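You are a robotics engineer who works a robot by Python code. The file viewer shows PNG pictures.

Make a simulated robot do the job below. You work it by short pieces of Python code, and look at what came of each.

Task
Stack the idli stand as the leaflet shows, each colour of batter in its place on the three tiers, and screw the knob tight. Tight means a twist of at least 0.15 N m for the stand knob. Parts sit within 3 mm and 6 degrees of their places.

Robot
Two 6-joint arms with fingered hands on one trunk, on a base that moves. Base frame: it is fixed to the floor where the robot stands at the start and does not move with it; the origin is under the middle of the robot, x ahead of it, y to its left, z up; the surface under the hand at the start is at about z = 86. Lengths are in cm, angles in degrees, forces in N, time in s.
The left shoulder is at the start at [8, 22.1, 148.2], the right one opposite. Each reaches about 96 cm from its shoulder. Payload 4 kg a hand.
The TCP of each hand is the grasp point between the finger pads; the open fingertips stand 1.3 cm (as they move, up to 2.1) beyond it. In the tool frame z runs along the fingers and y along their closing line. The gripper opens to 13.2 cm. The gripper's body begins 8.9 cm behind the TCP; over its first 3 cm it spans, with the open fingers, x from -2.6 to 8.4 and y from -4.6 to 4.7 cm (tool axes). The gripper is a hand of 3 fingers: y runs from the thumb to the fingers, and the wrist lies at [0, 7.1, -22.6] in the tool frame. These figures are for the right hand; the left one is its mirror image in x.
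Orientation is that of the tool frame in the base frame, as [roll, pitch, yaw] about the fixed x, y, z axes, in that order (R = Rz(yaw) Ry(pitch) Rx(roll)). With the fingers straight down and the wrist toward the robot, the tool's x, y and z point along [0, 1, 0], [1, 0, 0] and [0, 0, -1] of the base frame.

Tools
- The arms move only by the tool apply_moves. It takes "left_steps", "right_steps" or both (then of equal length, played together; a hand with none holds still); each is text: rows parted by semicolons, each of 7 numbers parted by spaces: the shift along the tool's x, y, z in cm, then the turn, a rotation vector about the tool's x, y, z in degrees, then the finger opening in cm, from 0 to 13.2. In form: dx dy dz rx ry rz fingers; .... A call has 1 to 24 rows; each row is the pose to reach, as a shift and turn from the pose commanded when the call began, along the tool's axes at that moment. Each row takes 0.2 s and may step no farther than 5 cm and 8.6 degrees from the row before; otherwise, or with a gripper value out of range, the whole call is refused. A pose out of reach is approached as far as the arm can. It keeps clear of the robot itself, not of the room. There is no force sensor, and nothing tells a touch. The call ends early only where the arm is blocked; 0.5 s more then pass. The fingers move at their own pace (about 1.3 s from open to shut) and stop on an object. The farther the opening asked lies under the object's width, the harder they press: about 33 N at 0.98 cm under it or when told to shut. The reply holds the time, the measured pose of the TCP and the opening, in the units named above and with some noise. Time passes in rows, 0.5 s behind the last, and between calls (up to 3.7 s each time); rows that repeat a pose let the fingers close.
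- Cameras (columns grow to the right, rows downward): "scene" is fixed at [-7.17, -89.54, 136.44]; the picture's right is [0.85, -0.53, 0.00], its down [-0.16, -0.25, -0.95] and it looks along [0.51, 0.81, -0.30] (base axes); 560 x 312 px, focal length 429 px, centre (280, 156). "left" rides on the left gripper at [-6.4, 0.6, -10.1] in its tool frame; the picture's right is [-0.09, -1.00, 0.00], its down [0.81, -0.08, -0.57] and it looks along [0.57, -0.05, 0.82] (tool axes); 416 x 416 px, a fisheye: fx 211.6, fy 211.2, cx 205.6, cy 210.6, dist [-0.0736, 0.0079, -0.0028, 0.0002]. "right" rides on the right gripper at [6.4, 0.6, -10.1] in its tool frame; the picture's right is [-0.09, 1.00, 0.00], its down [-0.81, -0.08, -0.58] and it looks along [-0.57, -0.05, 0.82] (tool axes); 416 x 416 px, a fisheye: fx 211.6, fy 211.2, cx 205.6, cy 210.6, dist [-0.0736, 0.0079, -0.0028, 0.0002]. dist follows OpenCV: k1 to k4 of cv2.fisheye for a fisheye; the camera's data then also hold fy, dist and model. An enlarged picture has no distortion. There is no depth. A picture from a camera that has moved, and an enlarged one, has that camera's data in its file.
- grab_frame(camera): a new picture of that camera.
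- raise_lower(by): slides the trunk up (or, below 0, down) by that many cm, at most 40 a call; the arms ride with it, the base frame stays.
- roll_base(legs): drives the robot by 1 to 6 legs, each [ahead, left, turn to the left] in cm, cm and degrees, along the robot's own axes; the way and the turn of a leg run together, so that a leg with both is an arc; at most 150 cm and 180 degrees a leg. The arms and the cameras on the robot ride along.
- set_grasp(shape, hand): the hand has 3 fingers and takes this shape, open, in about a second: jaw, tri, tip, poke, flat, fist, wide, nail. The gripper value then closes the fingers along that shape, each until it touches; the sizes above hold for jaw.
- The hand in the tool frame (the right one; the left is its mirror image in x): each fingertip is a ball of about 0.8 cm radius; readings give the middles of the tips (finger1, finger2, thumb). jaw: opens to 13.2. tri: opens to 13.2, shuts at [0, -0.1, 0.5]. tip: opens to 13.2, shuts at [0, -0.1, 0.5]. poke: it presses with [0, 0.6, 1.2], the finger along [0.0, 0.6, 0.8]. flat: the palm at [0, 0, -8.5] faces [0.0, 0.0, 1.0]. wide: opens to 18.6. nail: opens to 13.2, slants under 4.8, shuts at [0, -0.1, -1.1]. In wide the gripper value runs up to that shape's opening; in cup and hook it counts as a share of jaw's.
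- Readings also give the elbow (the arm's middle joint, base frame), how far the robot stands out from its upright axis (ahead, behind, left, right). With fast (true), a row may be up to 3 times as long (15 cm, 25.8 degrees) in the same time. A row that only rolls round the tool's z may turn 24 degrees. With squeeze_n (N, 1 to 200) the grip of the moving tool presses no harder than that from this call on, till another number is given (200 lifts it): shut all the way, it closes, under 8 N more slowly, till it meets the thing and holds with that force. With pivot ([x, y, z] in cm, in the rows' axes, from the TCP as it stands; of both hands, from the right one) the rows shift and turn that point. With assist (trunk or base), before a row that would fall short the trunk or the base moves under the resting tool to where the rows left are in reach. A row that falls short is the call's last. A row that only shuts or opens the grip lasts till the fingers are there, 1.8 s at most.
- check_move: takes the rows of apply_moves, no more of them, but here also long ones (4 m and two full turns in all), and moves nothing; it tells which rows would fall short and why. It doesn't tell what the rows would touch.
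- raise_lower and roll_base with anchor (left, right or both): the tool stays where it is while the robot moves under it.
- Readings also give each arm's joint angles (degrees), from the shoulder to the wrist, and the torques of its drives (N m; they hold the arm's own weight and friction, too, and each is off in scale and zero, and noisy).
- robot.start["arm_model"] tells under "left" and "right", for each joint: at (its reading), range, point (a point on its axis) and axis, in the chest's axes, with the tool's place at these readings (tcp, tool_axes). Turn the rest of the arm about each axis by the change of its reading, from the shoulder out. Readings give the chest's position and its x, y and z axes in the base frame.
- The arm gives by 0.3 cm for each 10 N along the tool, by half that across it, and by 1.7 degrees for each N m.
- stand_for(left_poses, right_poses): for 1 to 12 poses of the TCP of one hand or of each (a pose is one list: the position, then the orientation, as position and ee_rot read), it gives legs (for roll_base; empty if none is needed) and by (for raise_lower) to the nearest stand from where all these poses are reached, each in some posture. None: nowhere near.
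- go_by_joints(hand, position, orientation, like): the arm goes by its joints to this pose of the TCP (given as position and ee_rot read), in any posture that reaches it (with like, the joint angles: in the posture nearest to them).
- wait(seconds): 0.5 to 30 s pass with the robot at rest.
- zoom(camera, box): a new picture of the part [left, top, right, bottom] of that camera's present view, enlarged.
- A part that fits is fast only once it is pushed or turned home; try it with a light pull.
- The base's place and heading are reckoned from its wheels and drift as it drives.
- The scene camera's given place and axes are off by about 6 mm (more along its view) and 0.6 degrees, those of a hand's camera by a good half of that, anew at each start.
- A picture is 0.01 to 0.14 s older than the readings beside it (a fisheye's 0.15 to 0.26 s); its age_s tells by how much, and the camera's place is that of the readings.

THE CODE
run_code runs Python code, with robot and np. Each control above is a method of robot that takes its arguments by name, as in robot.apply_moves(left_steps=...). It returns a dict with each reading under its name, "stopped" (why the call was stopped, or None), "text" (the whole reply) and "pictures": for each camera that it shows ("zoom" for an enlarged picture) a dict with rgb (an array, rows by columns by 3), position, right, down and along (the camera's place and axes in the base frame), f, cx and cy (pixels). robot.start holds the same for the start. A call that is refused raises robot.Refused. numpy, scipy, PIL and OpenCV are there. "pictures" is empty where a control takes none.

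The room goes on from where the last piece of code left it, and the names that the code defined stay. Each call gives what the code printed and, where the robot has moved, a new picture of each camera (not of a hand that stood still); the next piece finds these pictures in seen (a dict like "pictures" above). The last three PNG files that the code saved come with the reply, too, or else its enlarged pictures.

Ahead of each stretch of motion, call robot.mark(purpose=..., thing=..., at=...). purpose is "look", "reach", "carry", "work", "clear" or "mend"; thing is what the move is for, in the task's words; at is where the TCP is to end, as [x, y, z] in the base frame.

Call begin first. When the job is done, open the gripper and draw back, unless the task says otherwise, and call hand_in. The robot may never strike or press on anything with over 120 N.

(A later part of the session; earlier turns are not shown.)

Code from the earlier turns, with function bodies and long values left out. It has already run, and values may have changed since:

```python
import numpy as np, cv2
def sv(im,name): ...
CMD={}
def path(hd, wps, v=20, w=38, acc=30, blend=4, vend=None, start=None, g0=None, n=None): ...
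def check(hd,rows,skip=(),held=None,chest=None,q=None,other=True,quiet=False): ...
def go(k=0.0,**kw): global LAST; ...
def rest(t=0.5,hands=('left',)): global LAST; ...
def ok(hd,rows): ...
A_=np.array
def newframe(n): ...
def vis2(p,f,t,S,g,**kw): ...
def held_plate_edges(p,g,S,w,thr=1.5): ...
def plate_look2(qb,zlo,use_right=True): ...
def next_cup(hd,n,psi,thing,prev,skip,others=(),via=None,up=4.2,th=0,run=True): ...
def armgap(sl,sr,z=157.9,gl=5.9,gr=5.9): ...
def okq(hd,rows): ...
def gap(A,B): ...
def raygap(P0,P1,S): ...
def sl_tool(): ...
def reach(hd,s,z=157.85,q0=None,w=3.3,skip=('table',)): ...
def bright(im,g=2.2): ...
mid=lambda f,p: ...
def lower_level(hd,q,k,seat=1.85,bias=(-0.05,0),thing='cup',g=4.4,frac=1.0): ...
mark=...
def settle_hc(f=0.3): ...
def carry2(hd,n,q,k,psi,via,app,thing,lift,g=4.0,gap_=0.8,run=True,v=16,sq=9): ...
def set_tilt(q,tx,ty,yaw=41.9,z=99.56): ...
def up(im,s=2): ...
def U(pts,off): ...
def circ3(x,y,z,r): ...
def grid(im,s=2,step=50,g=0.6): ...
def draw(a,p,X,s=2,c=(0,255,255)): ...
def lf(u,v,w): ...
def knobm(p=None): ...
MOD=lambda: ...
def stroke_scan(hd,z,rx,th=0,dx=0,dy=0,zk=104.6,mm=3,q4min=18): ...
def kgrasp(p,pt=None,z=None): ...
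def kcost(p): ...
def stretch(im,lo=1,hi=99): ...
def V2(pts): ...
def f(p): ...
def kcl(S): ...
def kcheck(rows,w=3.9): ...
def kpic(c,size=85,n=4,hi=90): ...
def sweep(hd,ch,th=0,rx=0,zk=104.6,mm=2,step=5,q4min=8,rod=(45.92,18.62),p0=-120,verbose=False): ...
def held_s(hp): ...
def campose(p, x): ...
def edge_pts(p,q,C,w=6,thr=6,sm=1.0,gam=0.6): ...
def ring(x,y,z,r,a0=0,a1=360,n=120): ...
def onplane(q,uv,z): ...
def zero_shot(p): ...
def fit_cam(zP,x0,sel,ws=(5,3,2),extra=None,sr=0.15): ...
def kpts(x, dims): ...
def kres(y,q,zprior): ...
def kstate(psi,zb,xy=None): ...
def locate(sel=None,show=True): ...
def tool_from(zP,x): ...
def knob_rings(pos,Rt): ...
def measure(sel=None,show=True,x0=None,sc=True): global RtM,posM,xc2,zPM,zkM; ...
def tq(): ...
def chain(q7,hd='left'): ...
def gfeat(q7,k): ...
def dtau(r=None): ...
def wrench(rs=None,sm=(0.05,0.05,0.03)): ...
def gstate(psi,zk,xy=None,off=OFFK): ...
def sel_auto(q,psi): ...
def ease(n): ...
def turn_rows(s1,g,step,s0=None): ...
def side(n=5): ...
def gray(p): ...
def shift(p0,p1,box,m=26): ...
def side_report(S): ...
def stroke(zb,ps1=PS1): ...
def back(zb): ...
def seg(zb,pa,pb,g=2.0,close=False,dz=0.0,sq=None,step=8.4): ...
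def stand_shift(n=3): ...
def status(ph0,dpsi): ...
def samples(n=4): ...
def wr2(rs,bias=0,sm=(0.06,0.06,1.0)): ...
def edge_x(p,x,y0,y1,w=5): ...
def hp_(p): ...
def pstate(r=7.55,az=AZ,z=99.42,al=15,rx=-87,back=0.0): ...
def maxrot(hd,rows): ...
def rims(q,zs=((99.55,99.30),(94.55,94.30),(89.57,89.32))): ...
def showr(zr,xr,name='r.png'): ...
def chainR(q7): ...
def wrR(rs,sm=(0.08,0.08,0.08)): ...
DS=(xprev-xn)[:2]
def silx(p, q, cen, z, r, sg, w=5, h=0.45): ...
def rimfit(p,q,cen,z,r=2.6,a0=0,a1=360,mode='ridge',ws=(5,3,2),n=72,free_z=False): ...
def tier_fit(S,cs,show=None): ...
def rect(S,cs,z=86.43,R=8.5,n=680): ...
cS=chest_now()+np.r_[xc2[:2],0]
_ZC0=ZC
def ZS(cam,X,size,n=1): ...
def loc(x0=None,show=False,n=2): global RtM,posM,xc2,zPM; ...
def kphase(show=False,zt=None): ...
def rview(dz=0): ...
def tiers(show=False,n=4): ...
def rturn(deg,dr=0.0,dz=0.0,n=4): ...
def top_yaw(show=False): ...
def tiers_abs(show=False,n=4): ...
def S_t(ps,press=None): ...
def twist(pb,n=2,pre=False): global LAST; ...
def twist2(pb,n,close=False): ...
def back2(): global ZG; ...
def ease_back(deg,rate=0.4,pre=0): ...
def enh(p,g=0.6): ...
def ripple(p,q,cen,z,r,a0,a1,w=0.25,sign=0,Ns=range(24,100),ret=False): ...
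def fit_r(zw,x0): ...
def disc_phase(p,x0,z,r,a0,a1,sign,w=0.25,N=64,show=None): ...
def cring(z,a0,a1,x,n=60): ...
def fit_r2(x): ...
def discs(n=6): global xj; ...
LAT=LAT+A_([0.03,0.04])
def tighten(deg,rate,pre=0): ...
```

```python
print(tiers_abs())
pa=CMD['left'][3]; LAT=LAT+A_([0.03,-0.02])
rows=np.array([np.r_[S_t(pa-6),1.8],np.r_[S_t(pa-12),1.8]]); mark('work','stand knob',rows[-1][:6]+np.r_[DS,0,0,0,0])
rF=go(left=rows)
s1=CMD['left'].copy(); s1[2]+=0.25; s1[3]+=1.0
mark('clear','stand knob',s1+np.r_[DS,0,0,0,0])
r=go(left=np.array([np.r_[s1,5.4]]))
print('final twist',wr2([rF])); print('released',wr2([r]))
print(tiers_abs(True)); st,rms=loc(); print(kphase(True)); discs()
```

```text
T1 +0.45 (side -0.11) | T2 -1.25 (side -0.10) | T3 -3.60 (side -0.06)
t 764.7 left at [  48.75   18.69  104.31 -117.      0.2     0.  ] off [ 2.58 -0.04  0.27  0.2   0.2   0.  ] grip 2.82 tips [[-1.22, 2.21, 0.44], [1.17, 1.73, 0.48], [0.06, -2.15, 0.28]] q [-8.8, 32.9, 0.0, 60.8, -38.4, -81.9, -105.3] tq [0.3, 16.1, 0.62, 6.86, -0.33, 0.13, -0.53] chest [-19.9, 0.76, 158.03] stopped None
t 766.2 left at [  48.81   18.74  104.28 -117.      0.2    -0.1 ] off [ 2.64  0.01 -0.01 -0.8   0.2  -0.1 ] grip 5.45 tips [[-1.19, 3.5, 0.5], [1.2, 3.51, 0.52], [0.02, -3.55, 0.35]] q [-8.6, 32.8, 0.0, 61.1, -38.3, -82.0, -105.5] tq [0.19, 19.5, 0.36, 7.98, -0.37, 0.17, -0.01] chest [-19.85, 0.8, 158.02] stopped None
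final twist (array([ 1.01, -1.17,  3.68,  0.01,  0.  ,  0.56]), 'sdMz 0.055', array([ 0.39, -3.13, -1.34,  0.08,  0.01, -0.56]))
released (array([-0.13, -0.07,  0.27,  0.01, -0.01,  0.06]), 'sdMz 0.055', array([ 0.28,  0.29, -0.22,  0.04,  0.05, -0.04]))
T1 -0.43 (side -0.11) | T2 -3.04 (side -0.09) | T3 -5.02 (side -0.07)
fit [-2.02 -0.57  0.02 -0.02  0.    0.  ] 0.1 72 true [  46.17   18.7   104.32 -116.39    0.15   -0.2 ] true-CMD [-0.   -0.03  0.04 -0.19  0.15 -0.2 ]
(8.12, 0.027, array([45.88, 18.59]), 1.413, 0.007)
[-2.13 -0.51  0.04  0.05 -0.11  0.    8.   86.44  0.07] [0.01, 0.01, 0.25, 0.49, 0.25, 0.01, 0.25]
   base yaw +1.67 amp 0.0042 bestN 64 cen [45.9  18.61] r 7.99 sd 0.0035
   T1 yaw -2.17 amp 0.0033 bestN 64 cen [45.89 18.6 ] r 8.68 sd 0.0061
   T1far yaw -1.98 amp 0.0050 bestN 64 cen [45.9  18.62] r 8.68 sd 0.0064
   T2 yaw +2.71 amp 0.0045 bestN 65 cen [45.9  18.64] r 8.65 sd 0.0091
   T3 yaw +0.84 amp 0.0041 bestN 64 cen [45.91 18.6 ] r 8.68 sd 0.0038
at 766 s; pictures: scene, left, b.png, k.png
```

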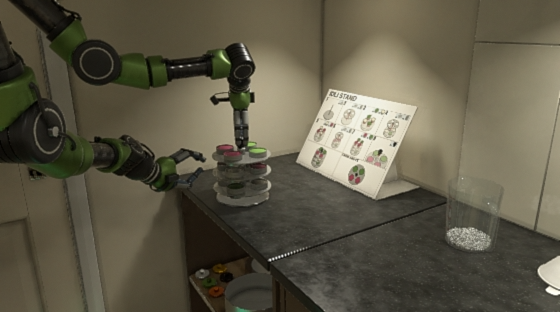

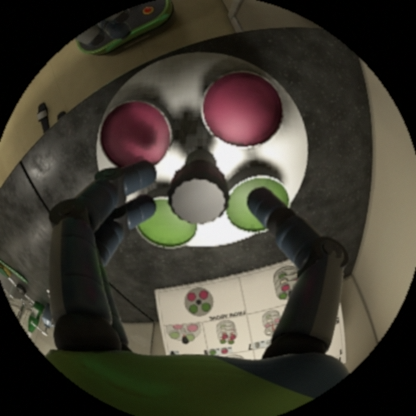

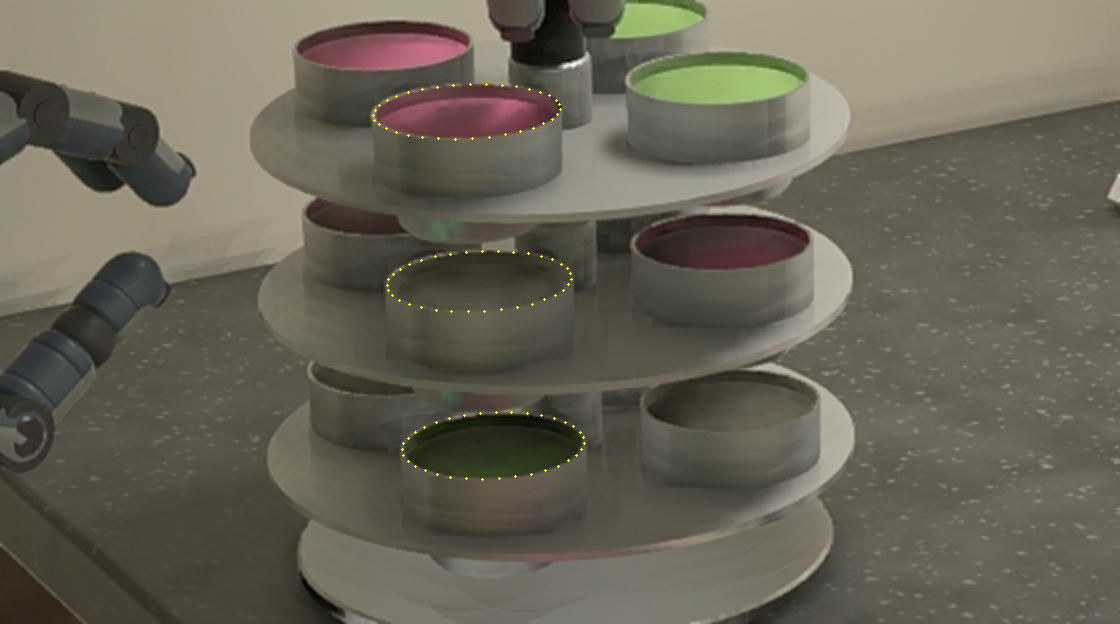

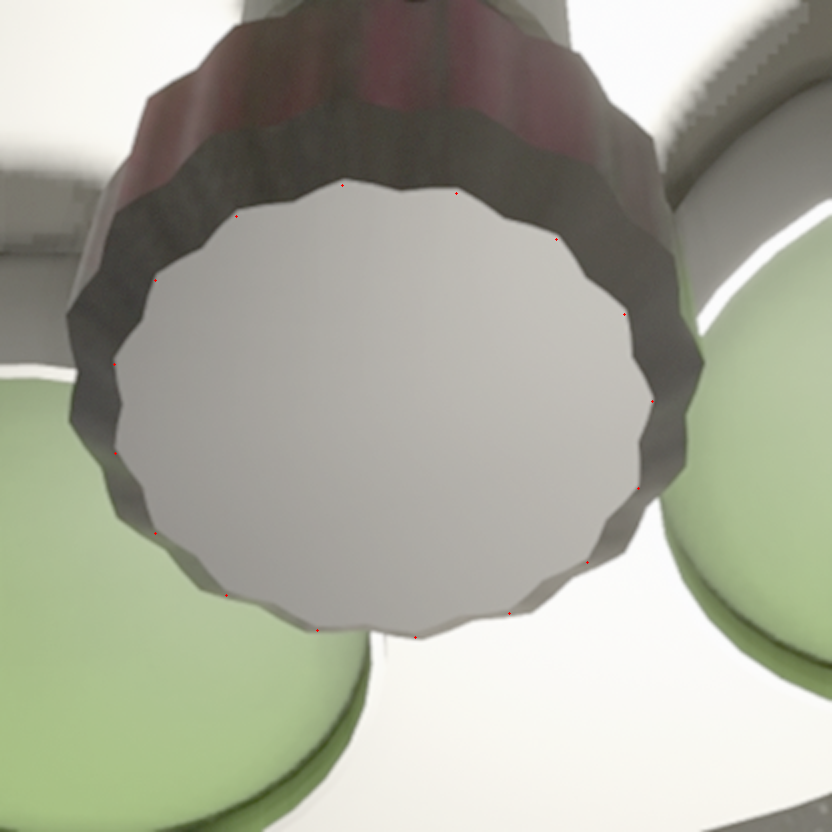

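```python
r=robot.wait(seconds=6); LAST=r
st,rms=loc(); print(kphase()); print(tiers_abs()); TY=-5; print(top_yaw(True))
s0=CMD['left'].copy(); up1=s0.copy(); up1[2]+=5.5; sEnd=s0.copy(); sEnd[:3]+=[-11,3,13]; sEnd[3]=-132
sRe=CMD['right'].copy(); sRe[:3]+=[-7.5,-5.0,3.0]; sRe[3]+=6; sRe[5]+=8
rl=path('left',[(up1,6.5,4,12),(sEnd,8.0,0,16)]); rr_=path('right',[(sRe,6.0,0,10)],n=None)
print(len(rl),len(rr_)); print(rl.round(1)); print(rr_.round(1))
check('left',rl,chest=cS,skip=('rod','P3')); check('right',rr_,chest=cS); ok('left',rl); ok('right',rr_)
```

```text
fit [-1.92 -0.53  0.03 -0.01  0.02  0.  ] 0.1 72 true [  46.28   18.75  104.34 -116.39    0.13   -0.19] true-CMD [ 0.11  0.02  0.05 -0.19  0.13 -0.19]
(8.15, 0.027, array([45.89, 18.59]), 1.415, 0.008)
T1 -0.45 (side -0.11) | T2 -3.03 (side -0.09) | T3 -3.66 (side -0.07)
[('BL', 5.15, -4.5, 0.25), ('FL', 5.31, -3.8, 0.25), ('FR', 5.25, -5.6, 0.32), ('BR', 5.28, -5.1, 0.19)]
9 7
[[  46.2   18.7  104.9 -116.2    0.     0.     5.5]
 [  46.1   18.7  106.6 -116.3    0.     0.     5.9]
 [  45.5   18.9  109.  -117.1    0.     0.     6.3]
 [  44.    19.3  111.1 -119.3    0.     0.     6.8]
 [  41.7   20.   112.9 -122.7    0.     0.     7.1]
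 [  39.2   20.6  114.5 -126.2    0.     0.     7.4]
 [  37.    21.2  116.  -129.3    0.     0.     7.7]
 [  35.7   21.6  116.9 -131.3    0.     0.     7.9]
 [  35.2   21.7  117.3 -132.     0.     0.     8. ]]
[[ 31.2  16.4  99.5  19.2   0.  -86.5   1.7]
 [ 30.   15.6 100.   20.1   0.  -85.3   2.4]
 [ 28.6  14.7 100.5  21.2   0.  -83.8   3.3]
 [ 27.2  13.7 101.1  22.4   0.  -82.2   4.1]
 [ 25.8  12.8 101.6  23.5   0.  -80.7   5. ]
 [ 24.6  12.  102.1  24.4   0.  -79.5   5.7]
 [ 24.2  11.7 102.3  24.8   0.  -79.    6. ]]
left 9 rows; ik err 0.01; joint margin 16.7 (8.0, 'j6') dq/row 9 q [  -7.   18.  108.  -32.  -98. -137.] [('3BL', (2.2, 0.0)), ('3FR', (2.22, 0.0)), ('3BR', (2.44, 0.0)), ('3FL', (3.29, 0.0)), ('sl3', (4.8, 0.0))]
right 7 rows; ik err 0.00; joint margin 52.7 (6.0, 'j4') dq/row 6 q [-52.  -9.  94. -21. -52.  35.] [('P3', (4.76, 0.0)), ('P2', (5.62, 0.0)), ('3FR', (6.32, 0.0)), ('2FR', (7.07, 0.0)), ('3FL', (8.47, 0.0))]
at 772 s; pictures: scene, p.png
```

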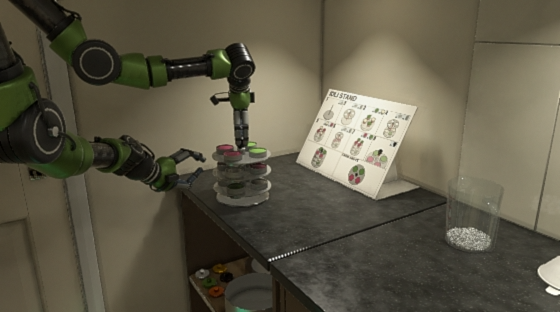

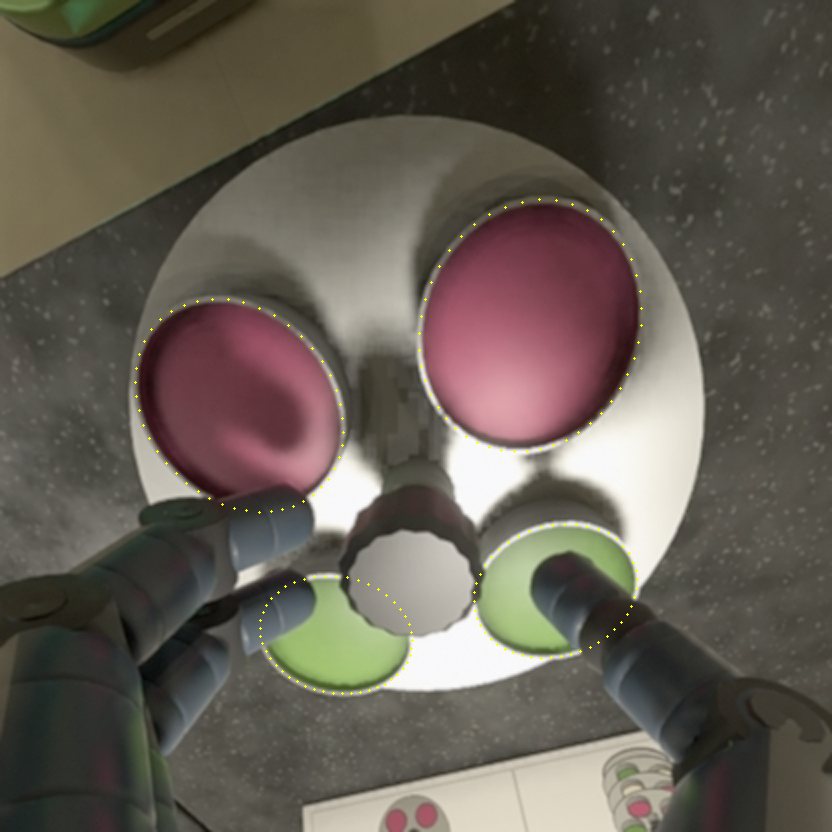

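```python
za=ZS('right',[44,19,95],150,6); a=np.rot90(enh(za,0.8),1).copy(); sv(up(a,3),'a.png')
S=ZS('scene',[45.91,18.61,95.5],130,6); sv(up(enh(S,0.7),2),'b.png')
zl_=_ZC0('scene',A_([86,16,99]),150,4); sv(up(zl_['rgb'],3),'c.png')
```

```text
at 772 s; pictures: a.png, b.png, c.png
```

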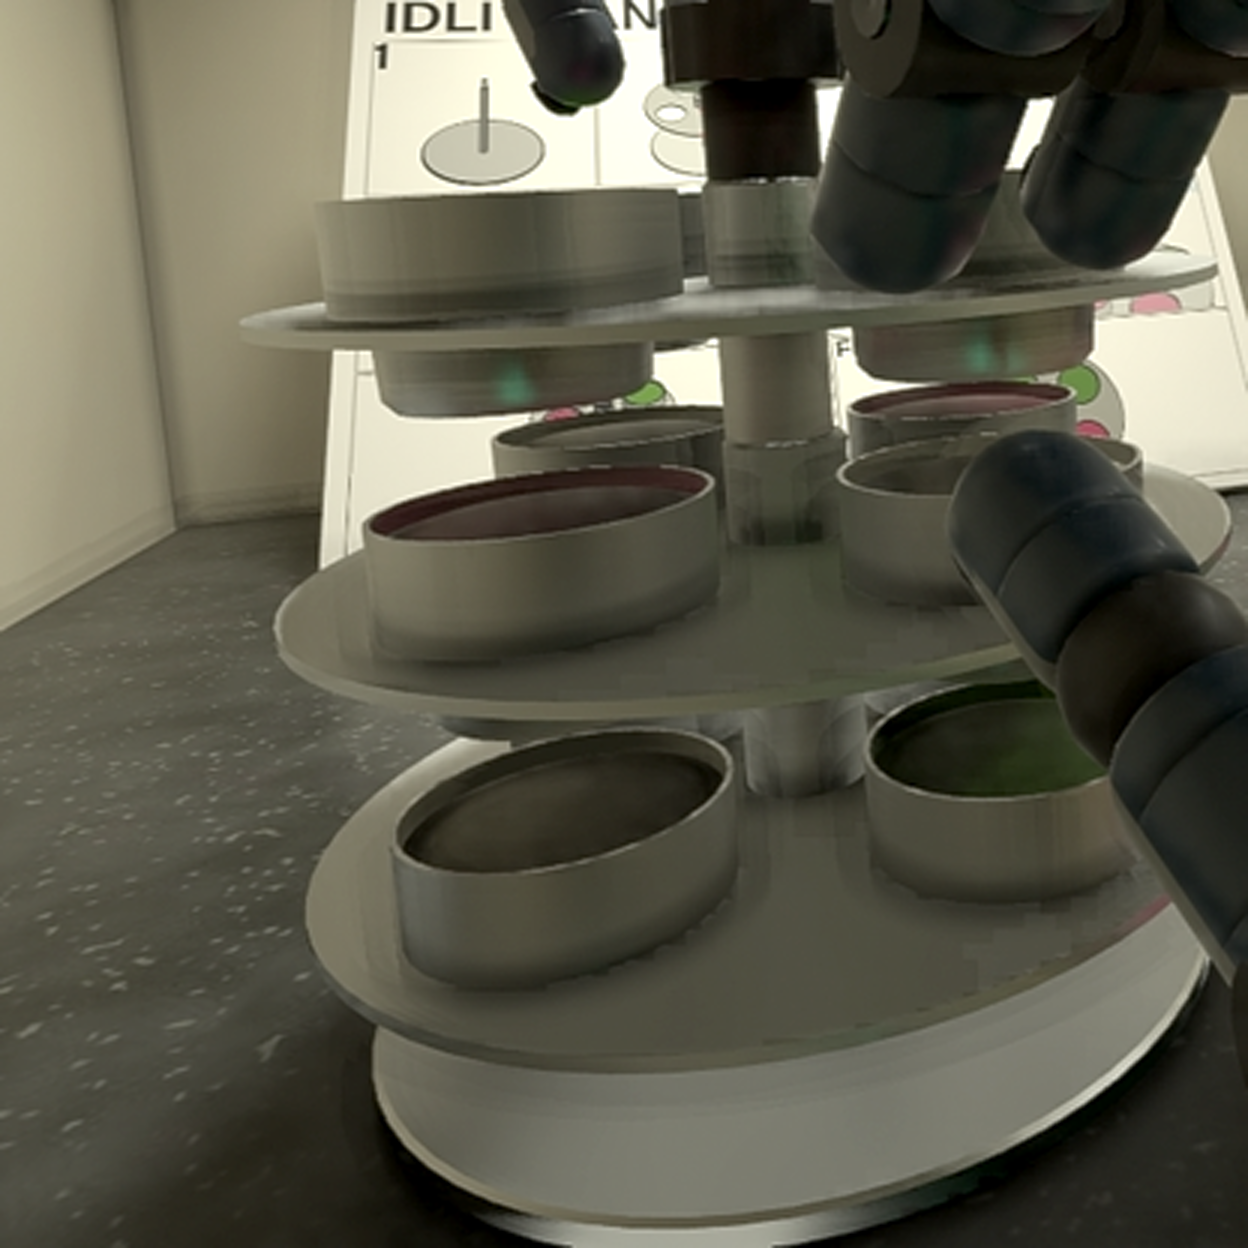

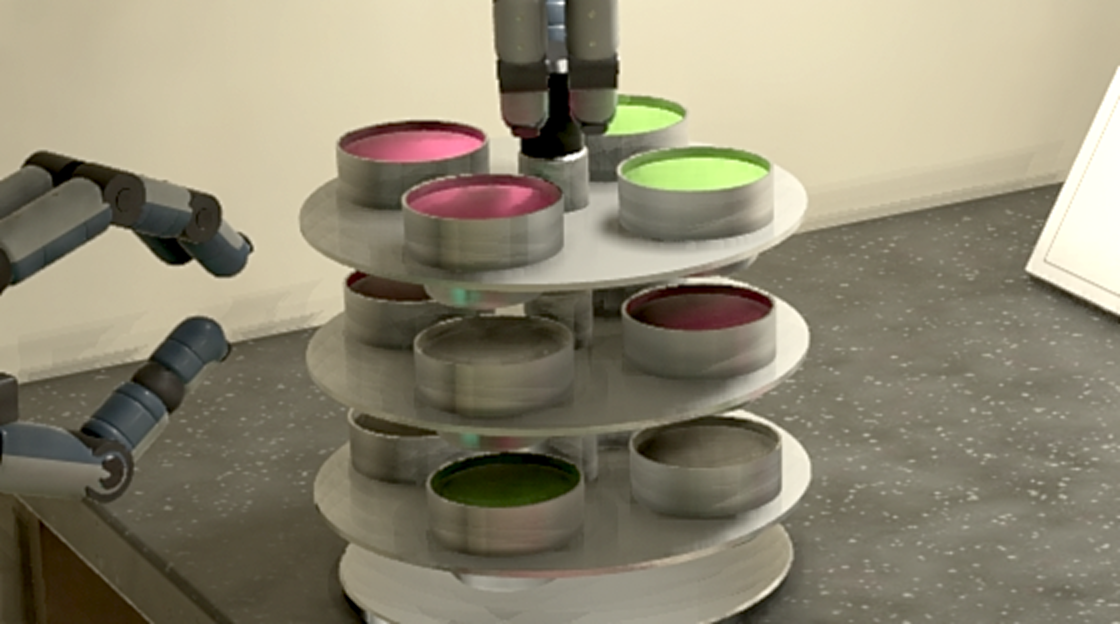

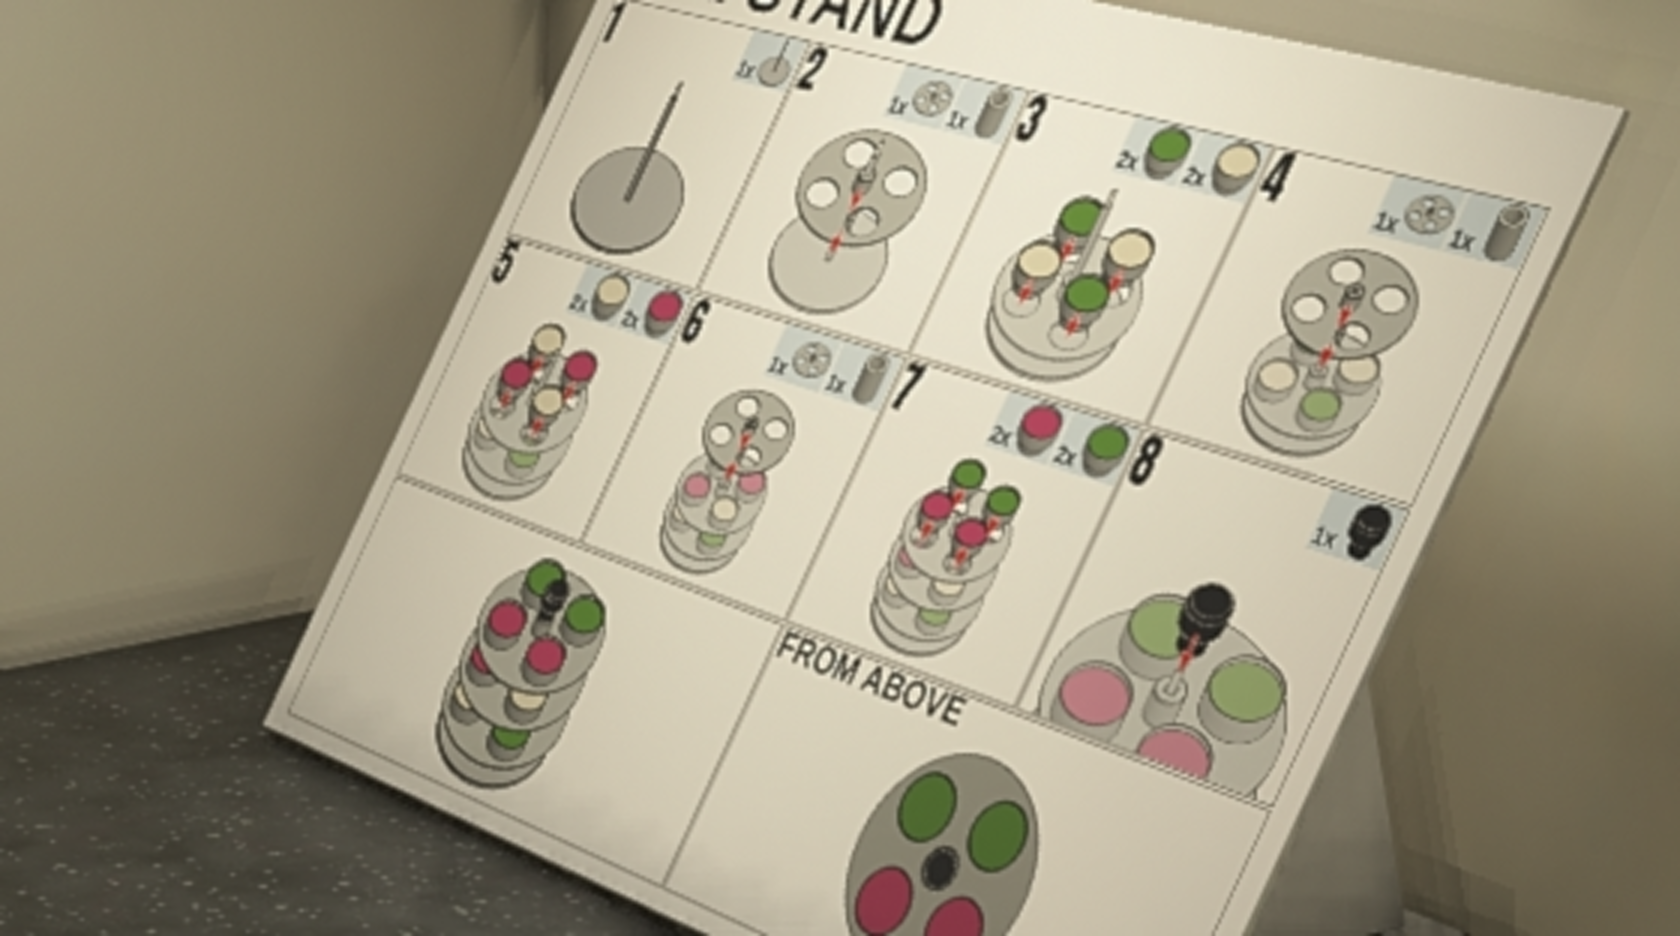

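```python
mark('clear','idli stand',sEnd+np.r_[DS,0,0,0,0])
r=go(left=rl,right=rr_); rest(1.0,('left','right'))
S=ZS('scene',[45.91,18.61,96],130,6); sv(up(enh(S,0.7),2),'b.png')
za=ZS('right',[46,19,94],130,6); sv(up(np.rot90(enh(za,0.6),1).copy(),3),'a.png')
zl2=ZS('left',[45.91,18.61,98],170,4); sv(up(enh(zl2,0.7),2),'l.png')
print(tiers_abs())
```

```text
t 775.1 left at [  38.12   22.03  117.37 -132.8     0.      0.2 ] off [ 2.95  0.3   0.08 -0.8   0.    0.2 ] grip 8.0 tips [[-1.2, 4.78, 0.48], [1.15, 4.75, 0.5], [0.07, -4.91, 0.42]] q [-6.0, 17.3, 0.0, 107.8, -32.1, -97.5, -137.7] tq [-0.07, 14.32, 0.61, 7.62, -0.27, 0.34, 0.03] chest [-19.89, 0.66, 158.02] stopped None
t 775.1 right at [ 26.7   12.05 102.13  24.2   -0.1  -79.  ] off [ 2.53  0.34 -0.17 -0.6  -0.1   0.  ] grip 5.93 tips [[1.2, 3.84, 0.62], [-1.16, 3.69, 0.55], [0.0, -3.91, 0.43]] q [-52.5, -8.1, 0.0, 92.9, -21.7, -50.8, 35.7] tq [0.37, 8.29, -0.57, 9.79, -0.43, 0.55, -0.01] chest [-19.89, 0.66, 158.02] stopped None
t 776.1 left at [  38.13   22.03  117.37 -132.8     0.      0.2 ] off [ 2.96  0.3   0.08 -0.8   0.    0.2 ] grip 8.0 tips [[-1.2, 4.78, 0.48], [1.15, 4.75, 0.5], [0.07, -4.91, 0.42]] q [-6.0, 17.3, 0.0, 107.8, -32.1, -97.5, -137.7] tq [-0.04, 13.95, 0.59, 7.5, -0.24, 0.32, 0.02] chest [-19.89, 0.67, 158.02] stopped None
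t 776.1 right at [ 26.67  12.06 102.16  24.2   -0.1  -79.  ] off [ 2.5   0.35 -0.14 -0.6  -0.1   0.  ] grip 5.93 tips [[1.2, 3.84, 0.62], [-1.16, 3.69, 0.55], [0.0, -3.91, 0.43]] q [-52.5, -8.1, 0.0, 93.0, -21.7, -50.9, 35.7] tq [1.09, 7.66, -0.27, 9.96, -0.45, 0.51, -0.19] chest [-19.89, 0.67, 158.02] stopped None
T1 -0.42 (side -0.11) | T2 -3.09 (side -0.09) | T3 -5.51 (side -0.07)
at 776 s; pictures: scene, right, left, b.png, a.png, l.png
```

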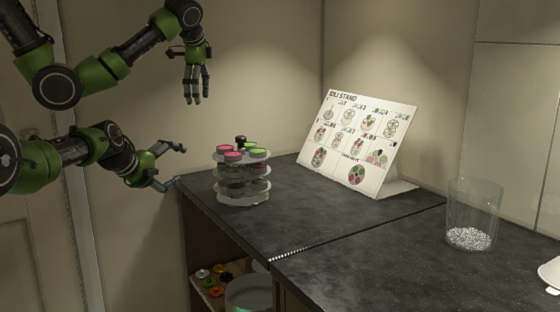

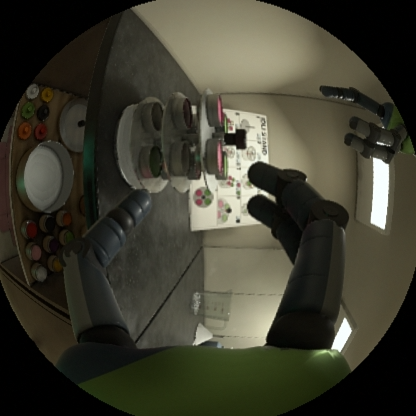

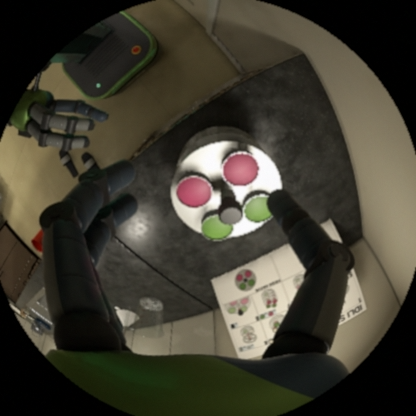

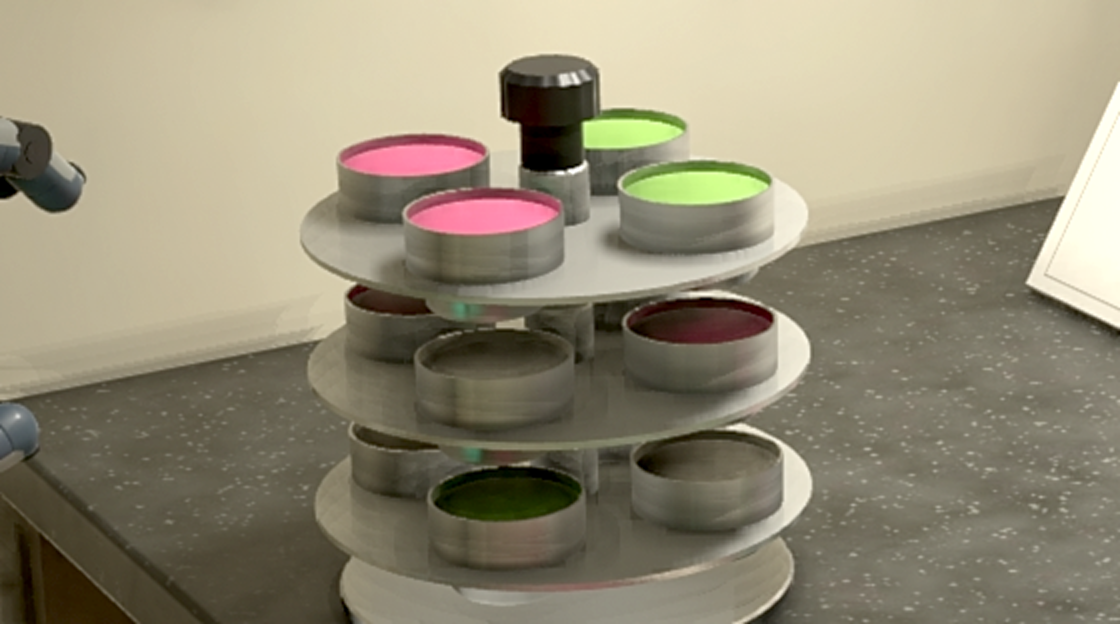

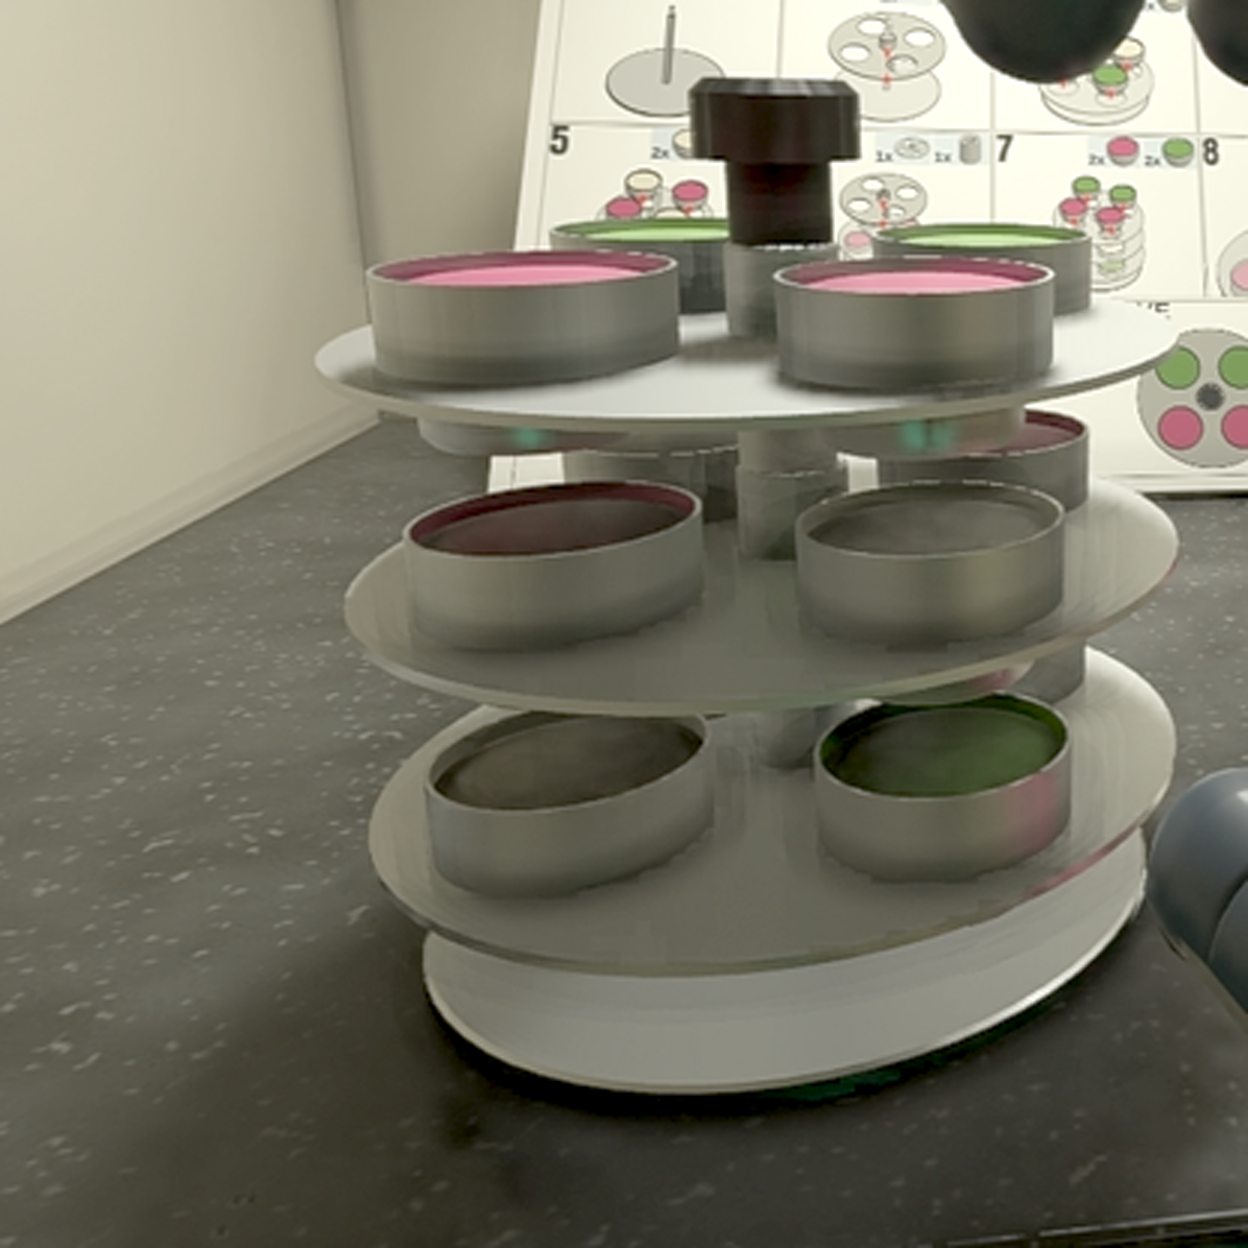

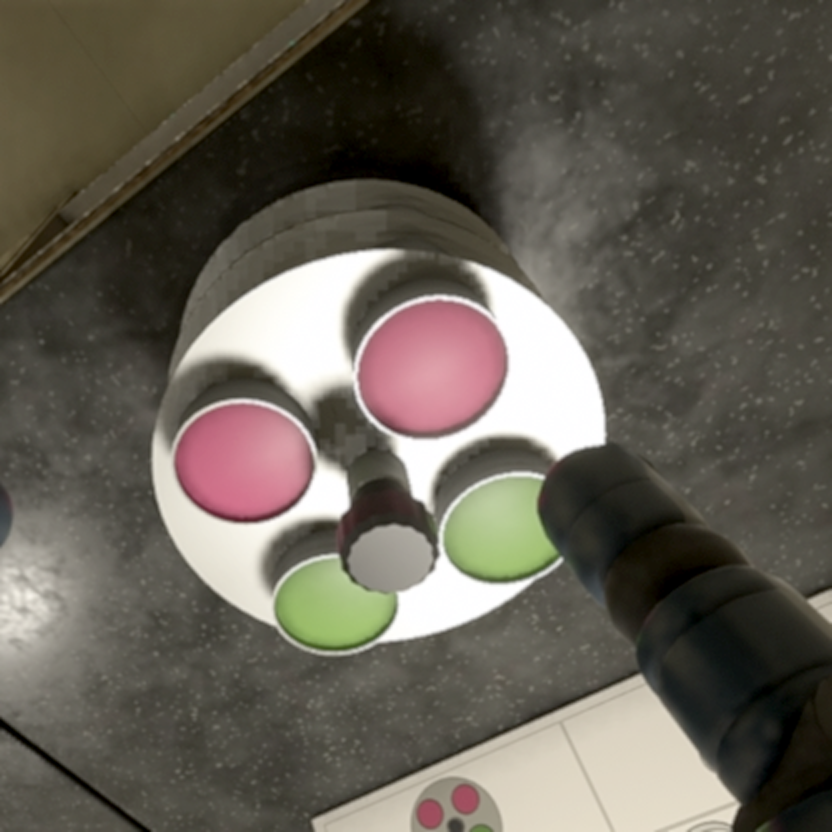

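```python
from PIL import Image
r = robot.grab_frame(camera="scene")
Image.fromarray(r["pictures"]["scene"]["rgb"]).resize((1120,624)).save("final_scene.png")
r2 = robot.grab_frame(camera="left")
Image.fromarray(r2["pictures"]["left"]["rgb"]).resize((832,832)).save("final_left.png")
r3 = robot.grab_frame(camera="right")
Image.fromarray(r3["pictures"]["right"]["rgb"]).resize((832,832)).save("final_right.png")
print(r3["text"][:1500])
```

```text
taken
at 776 s; pictures: final_scene.png, final_left.png, final_right.png
```

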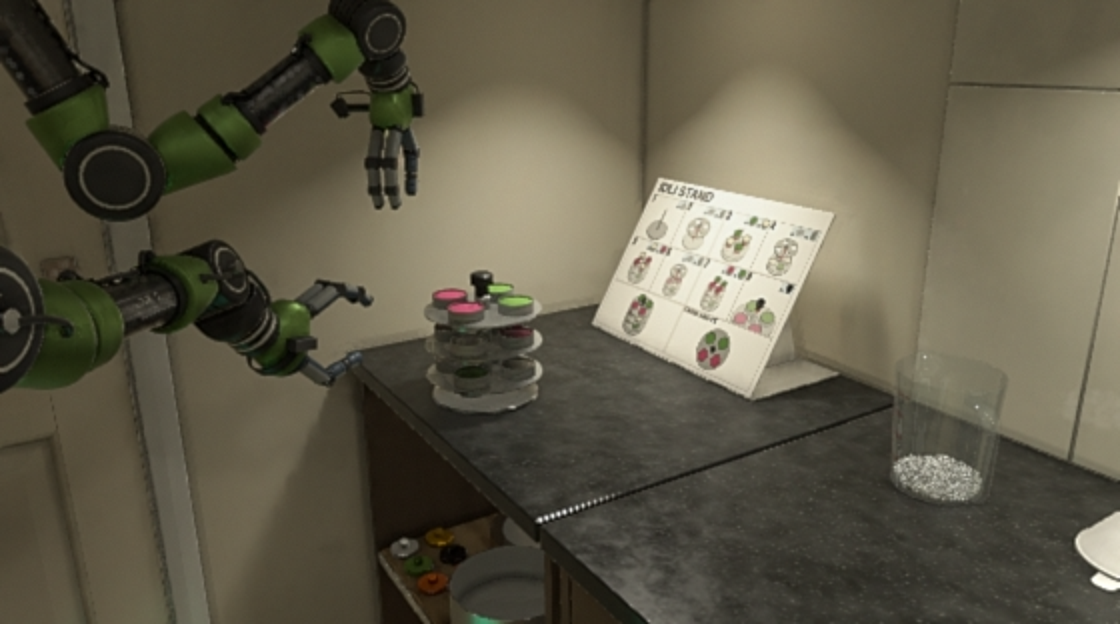

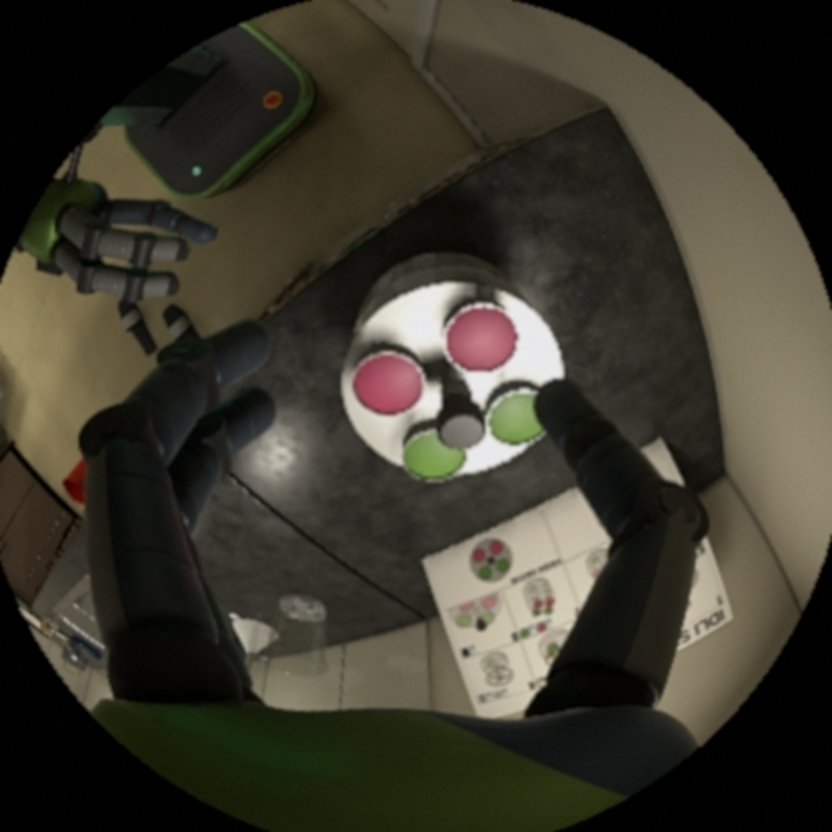

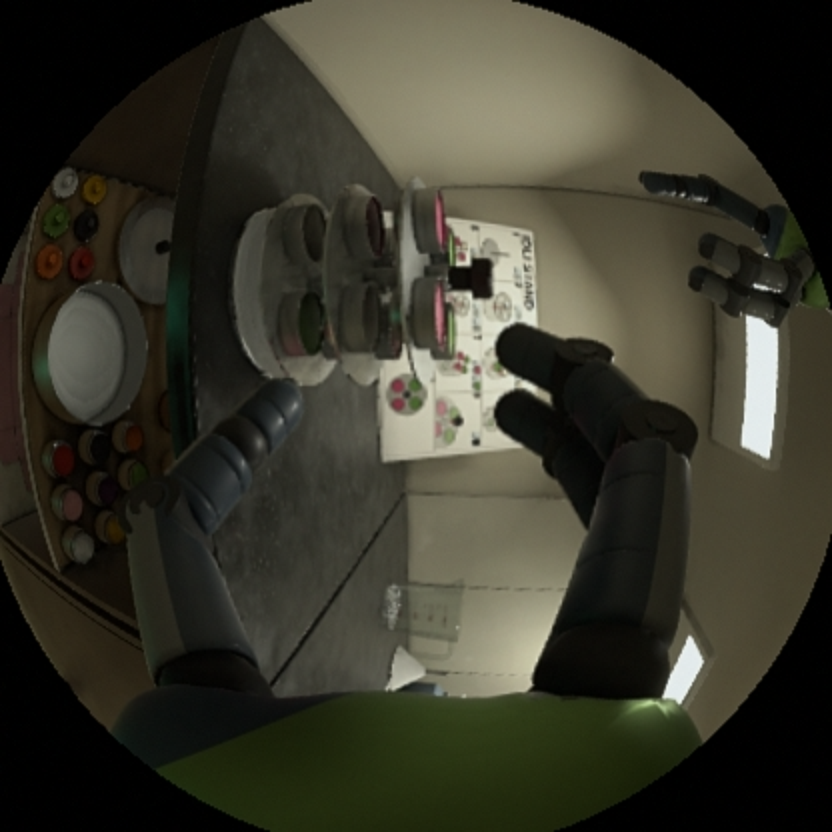

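Request:
hand_in()

```text
Handed in.
```

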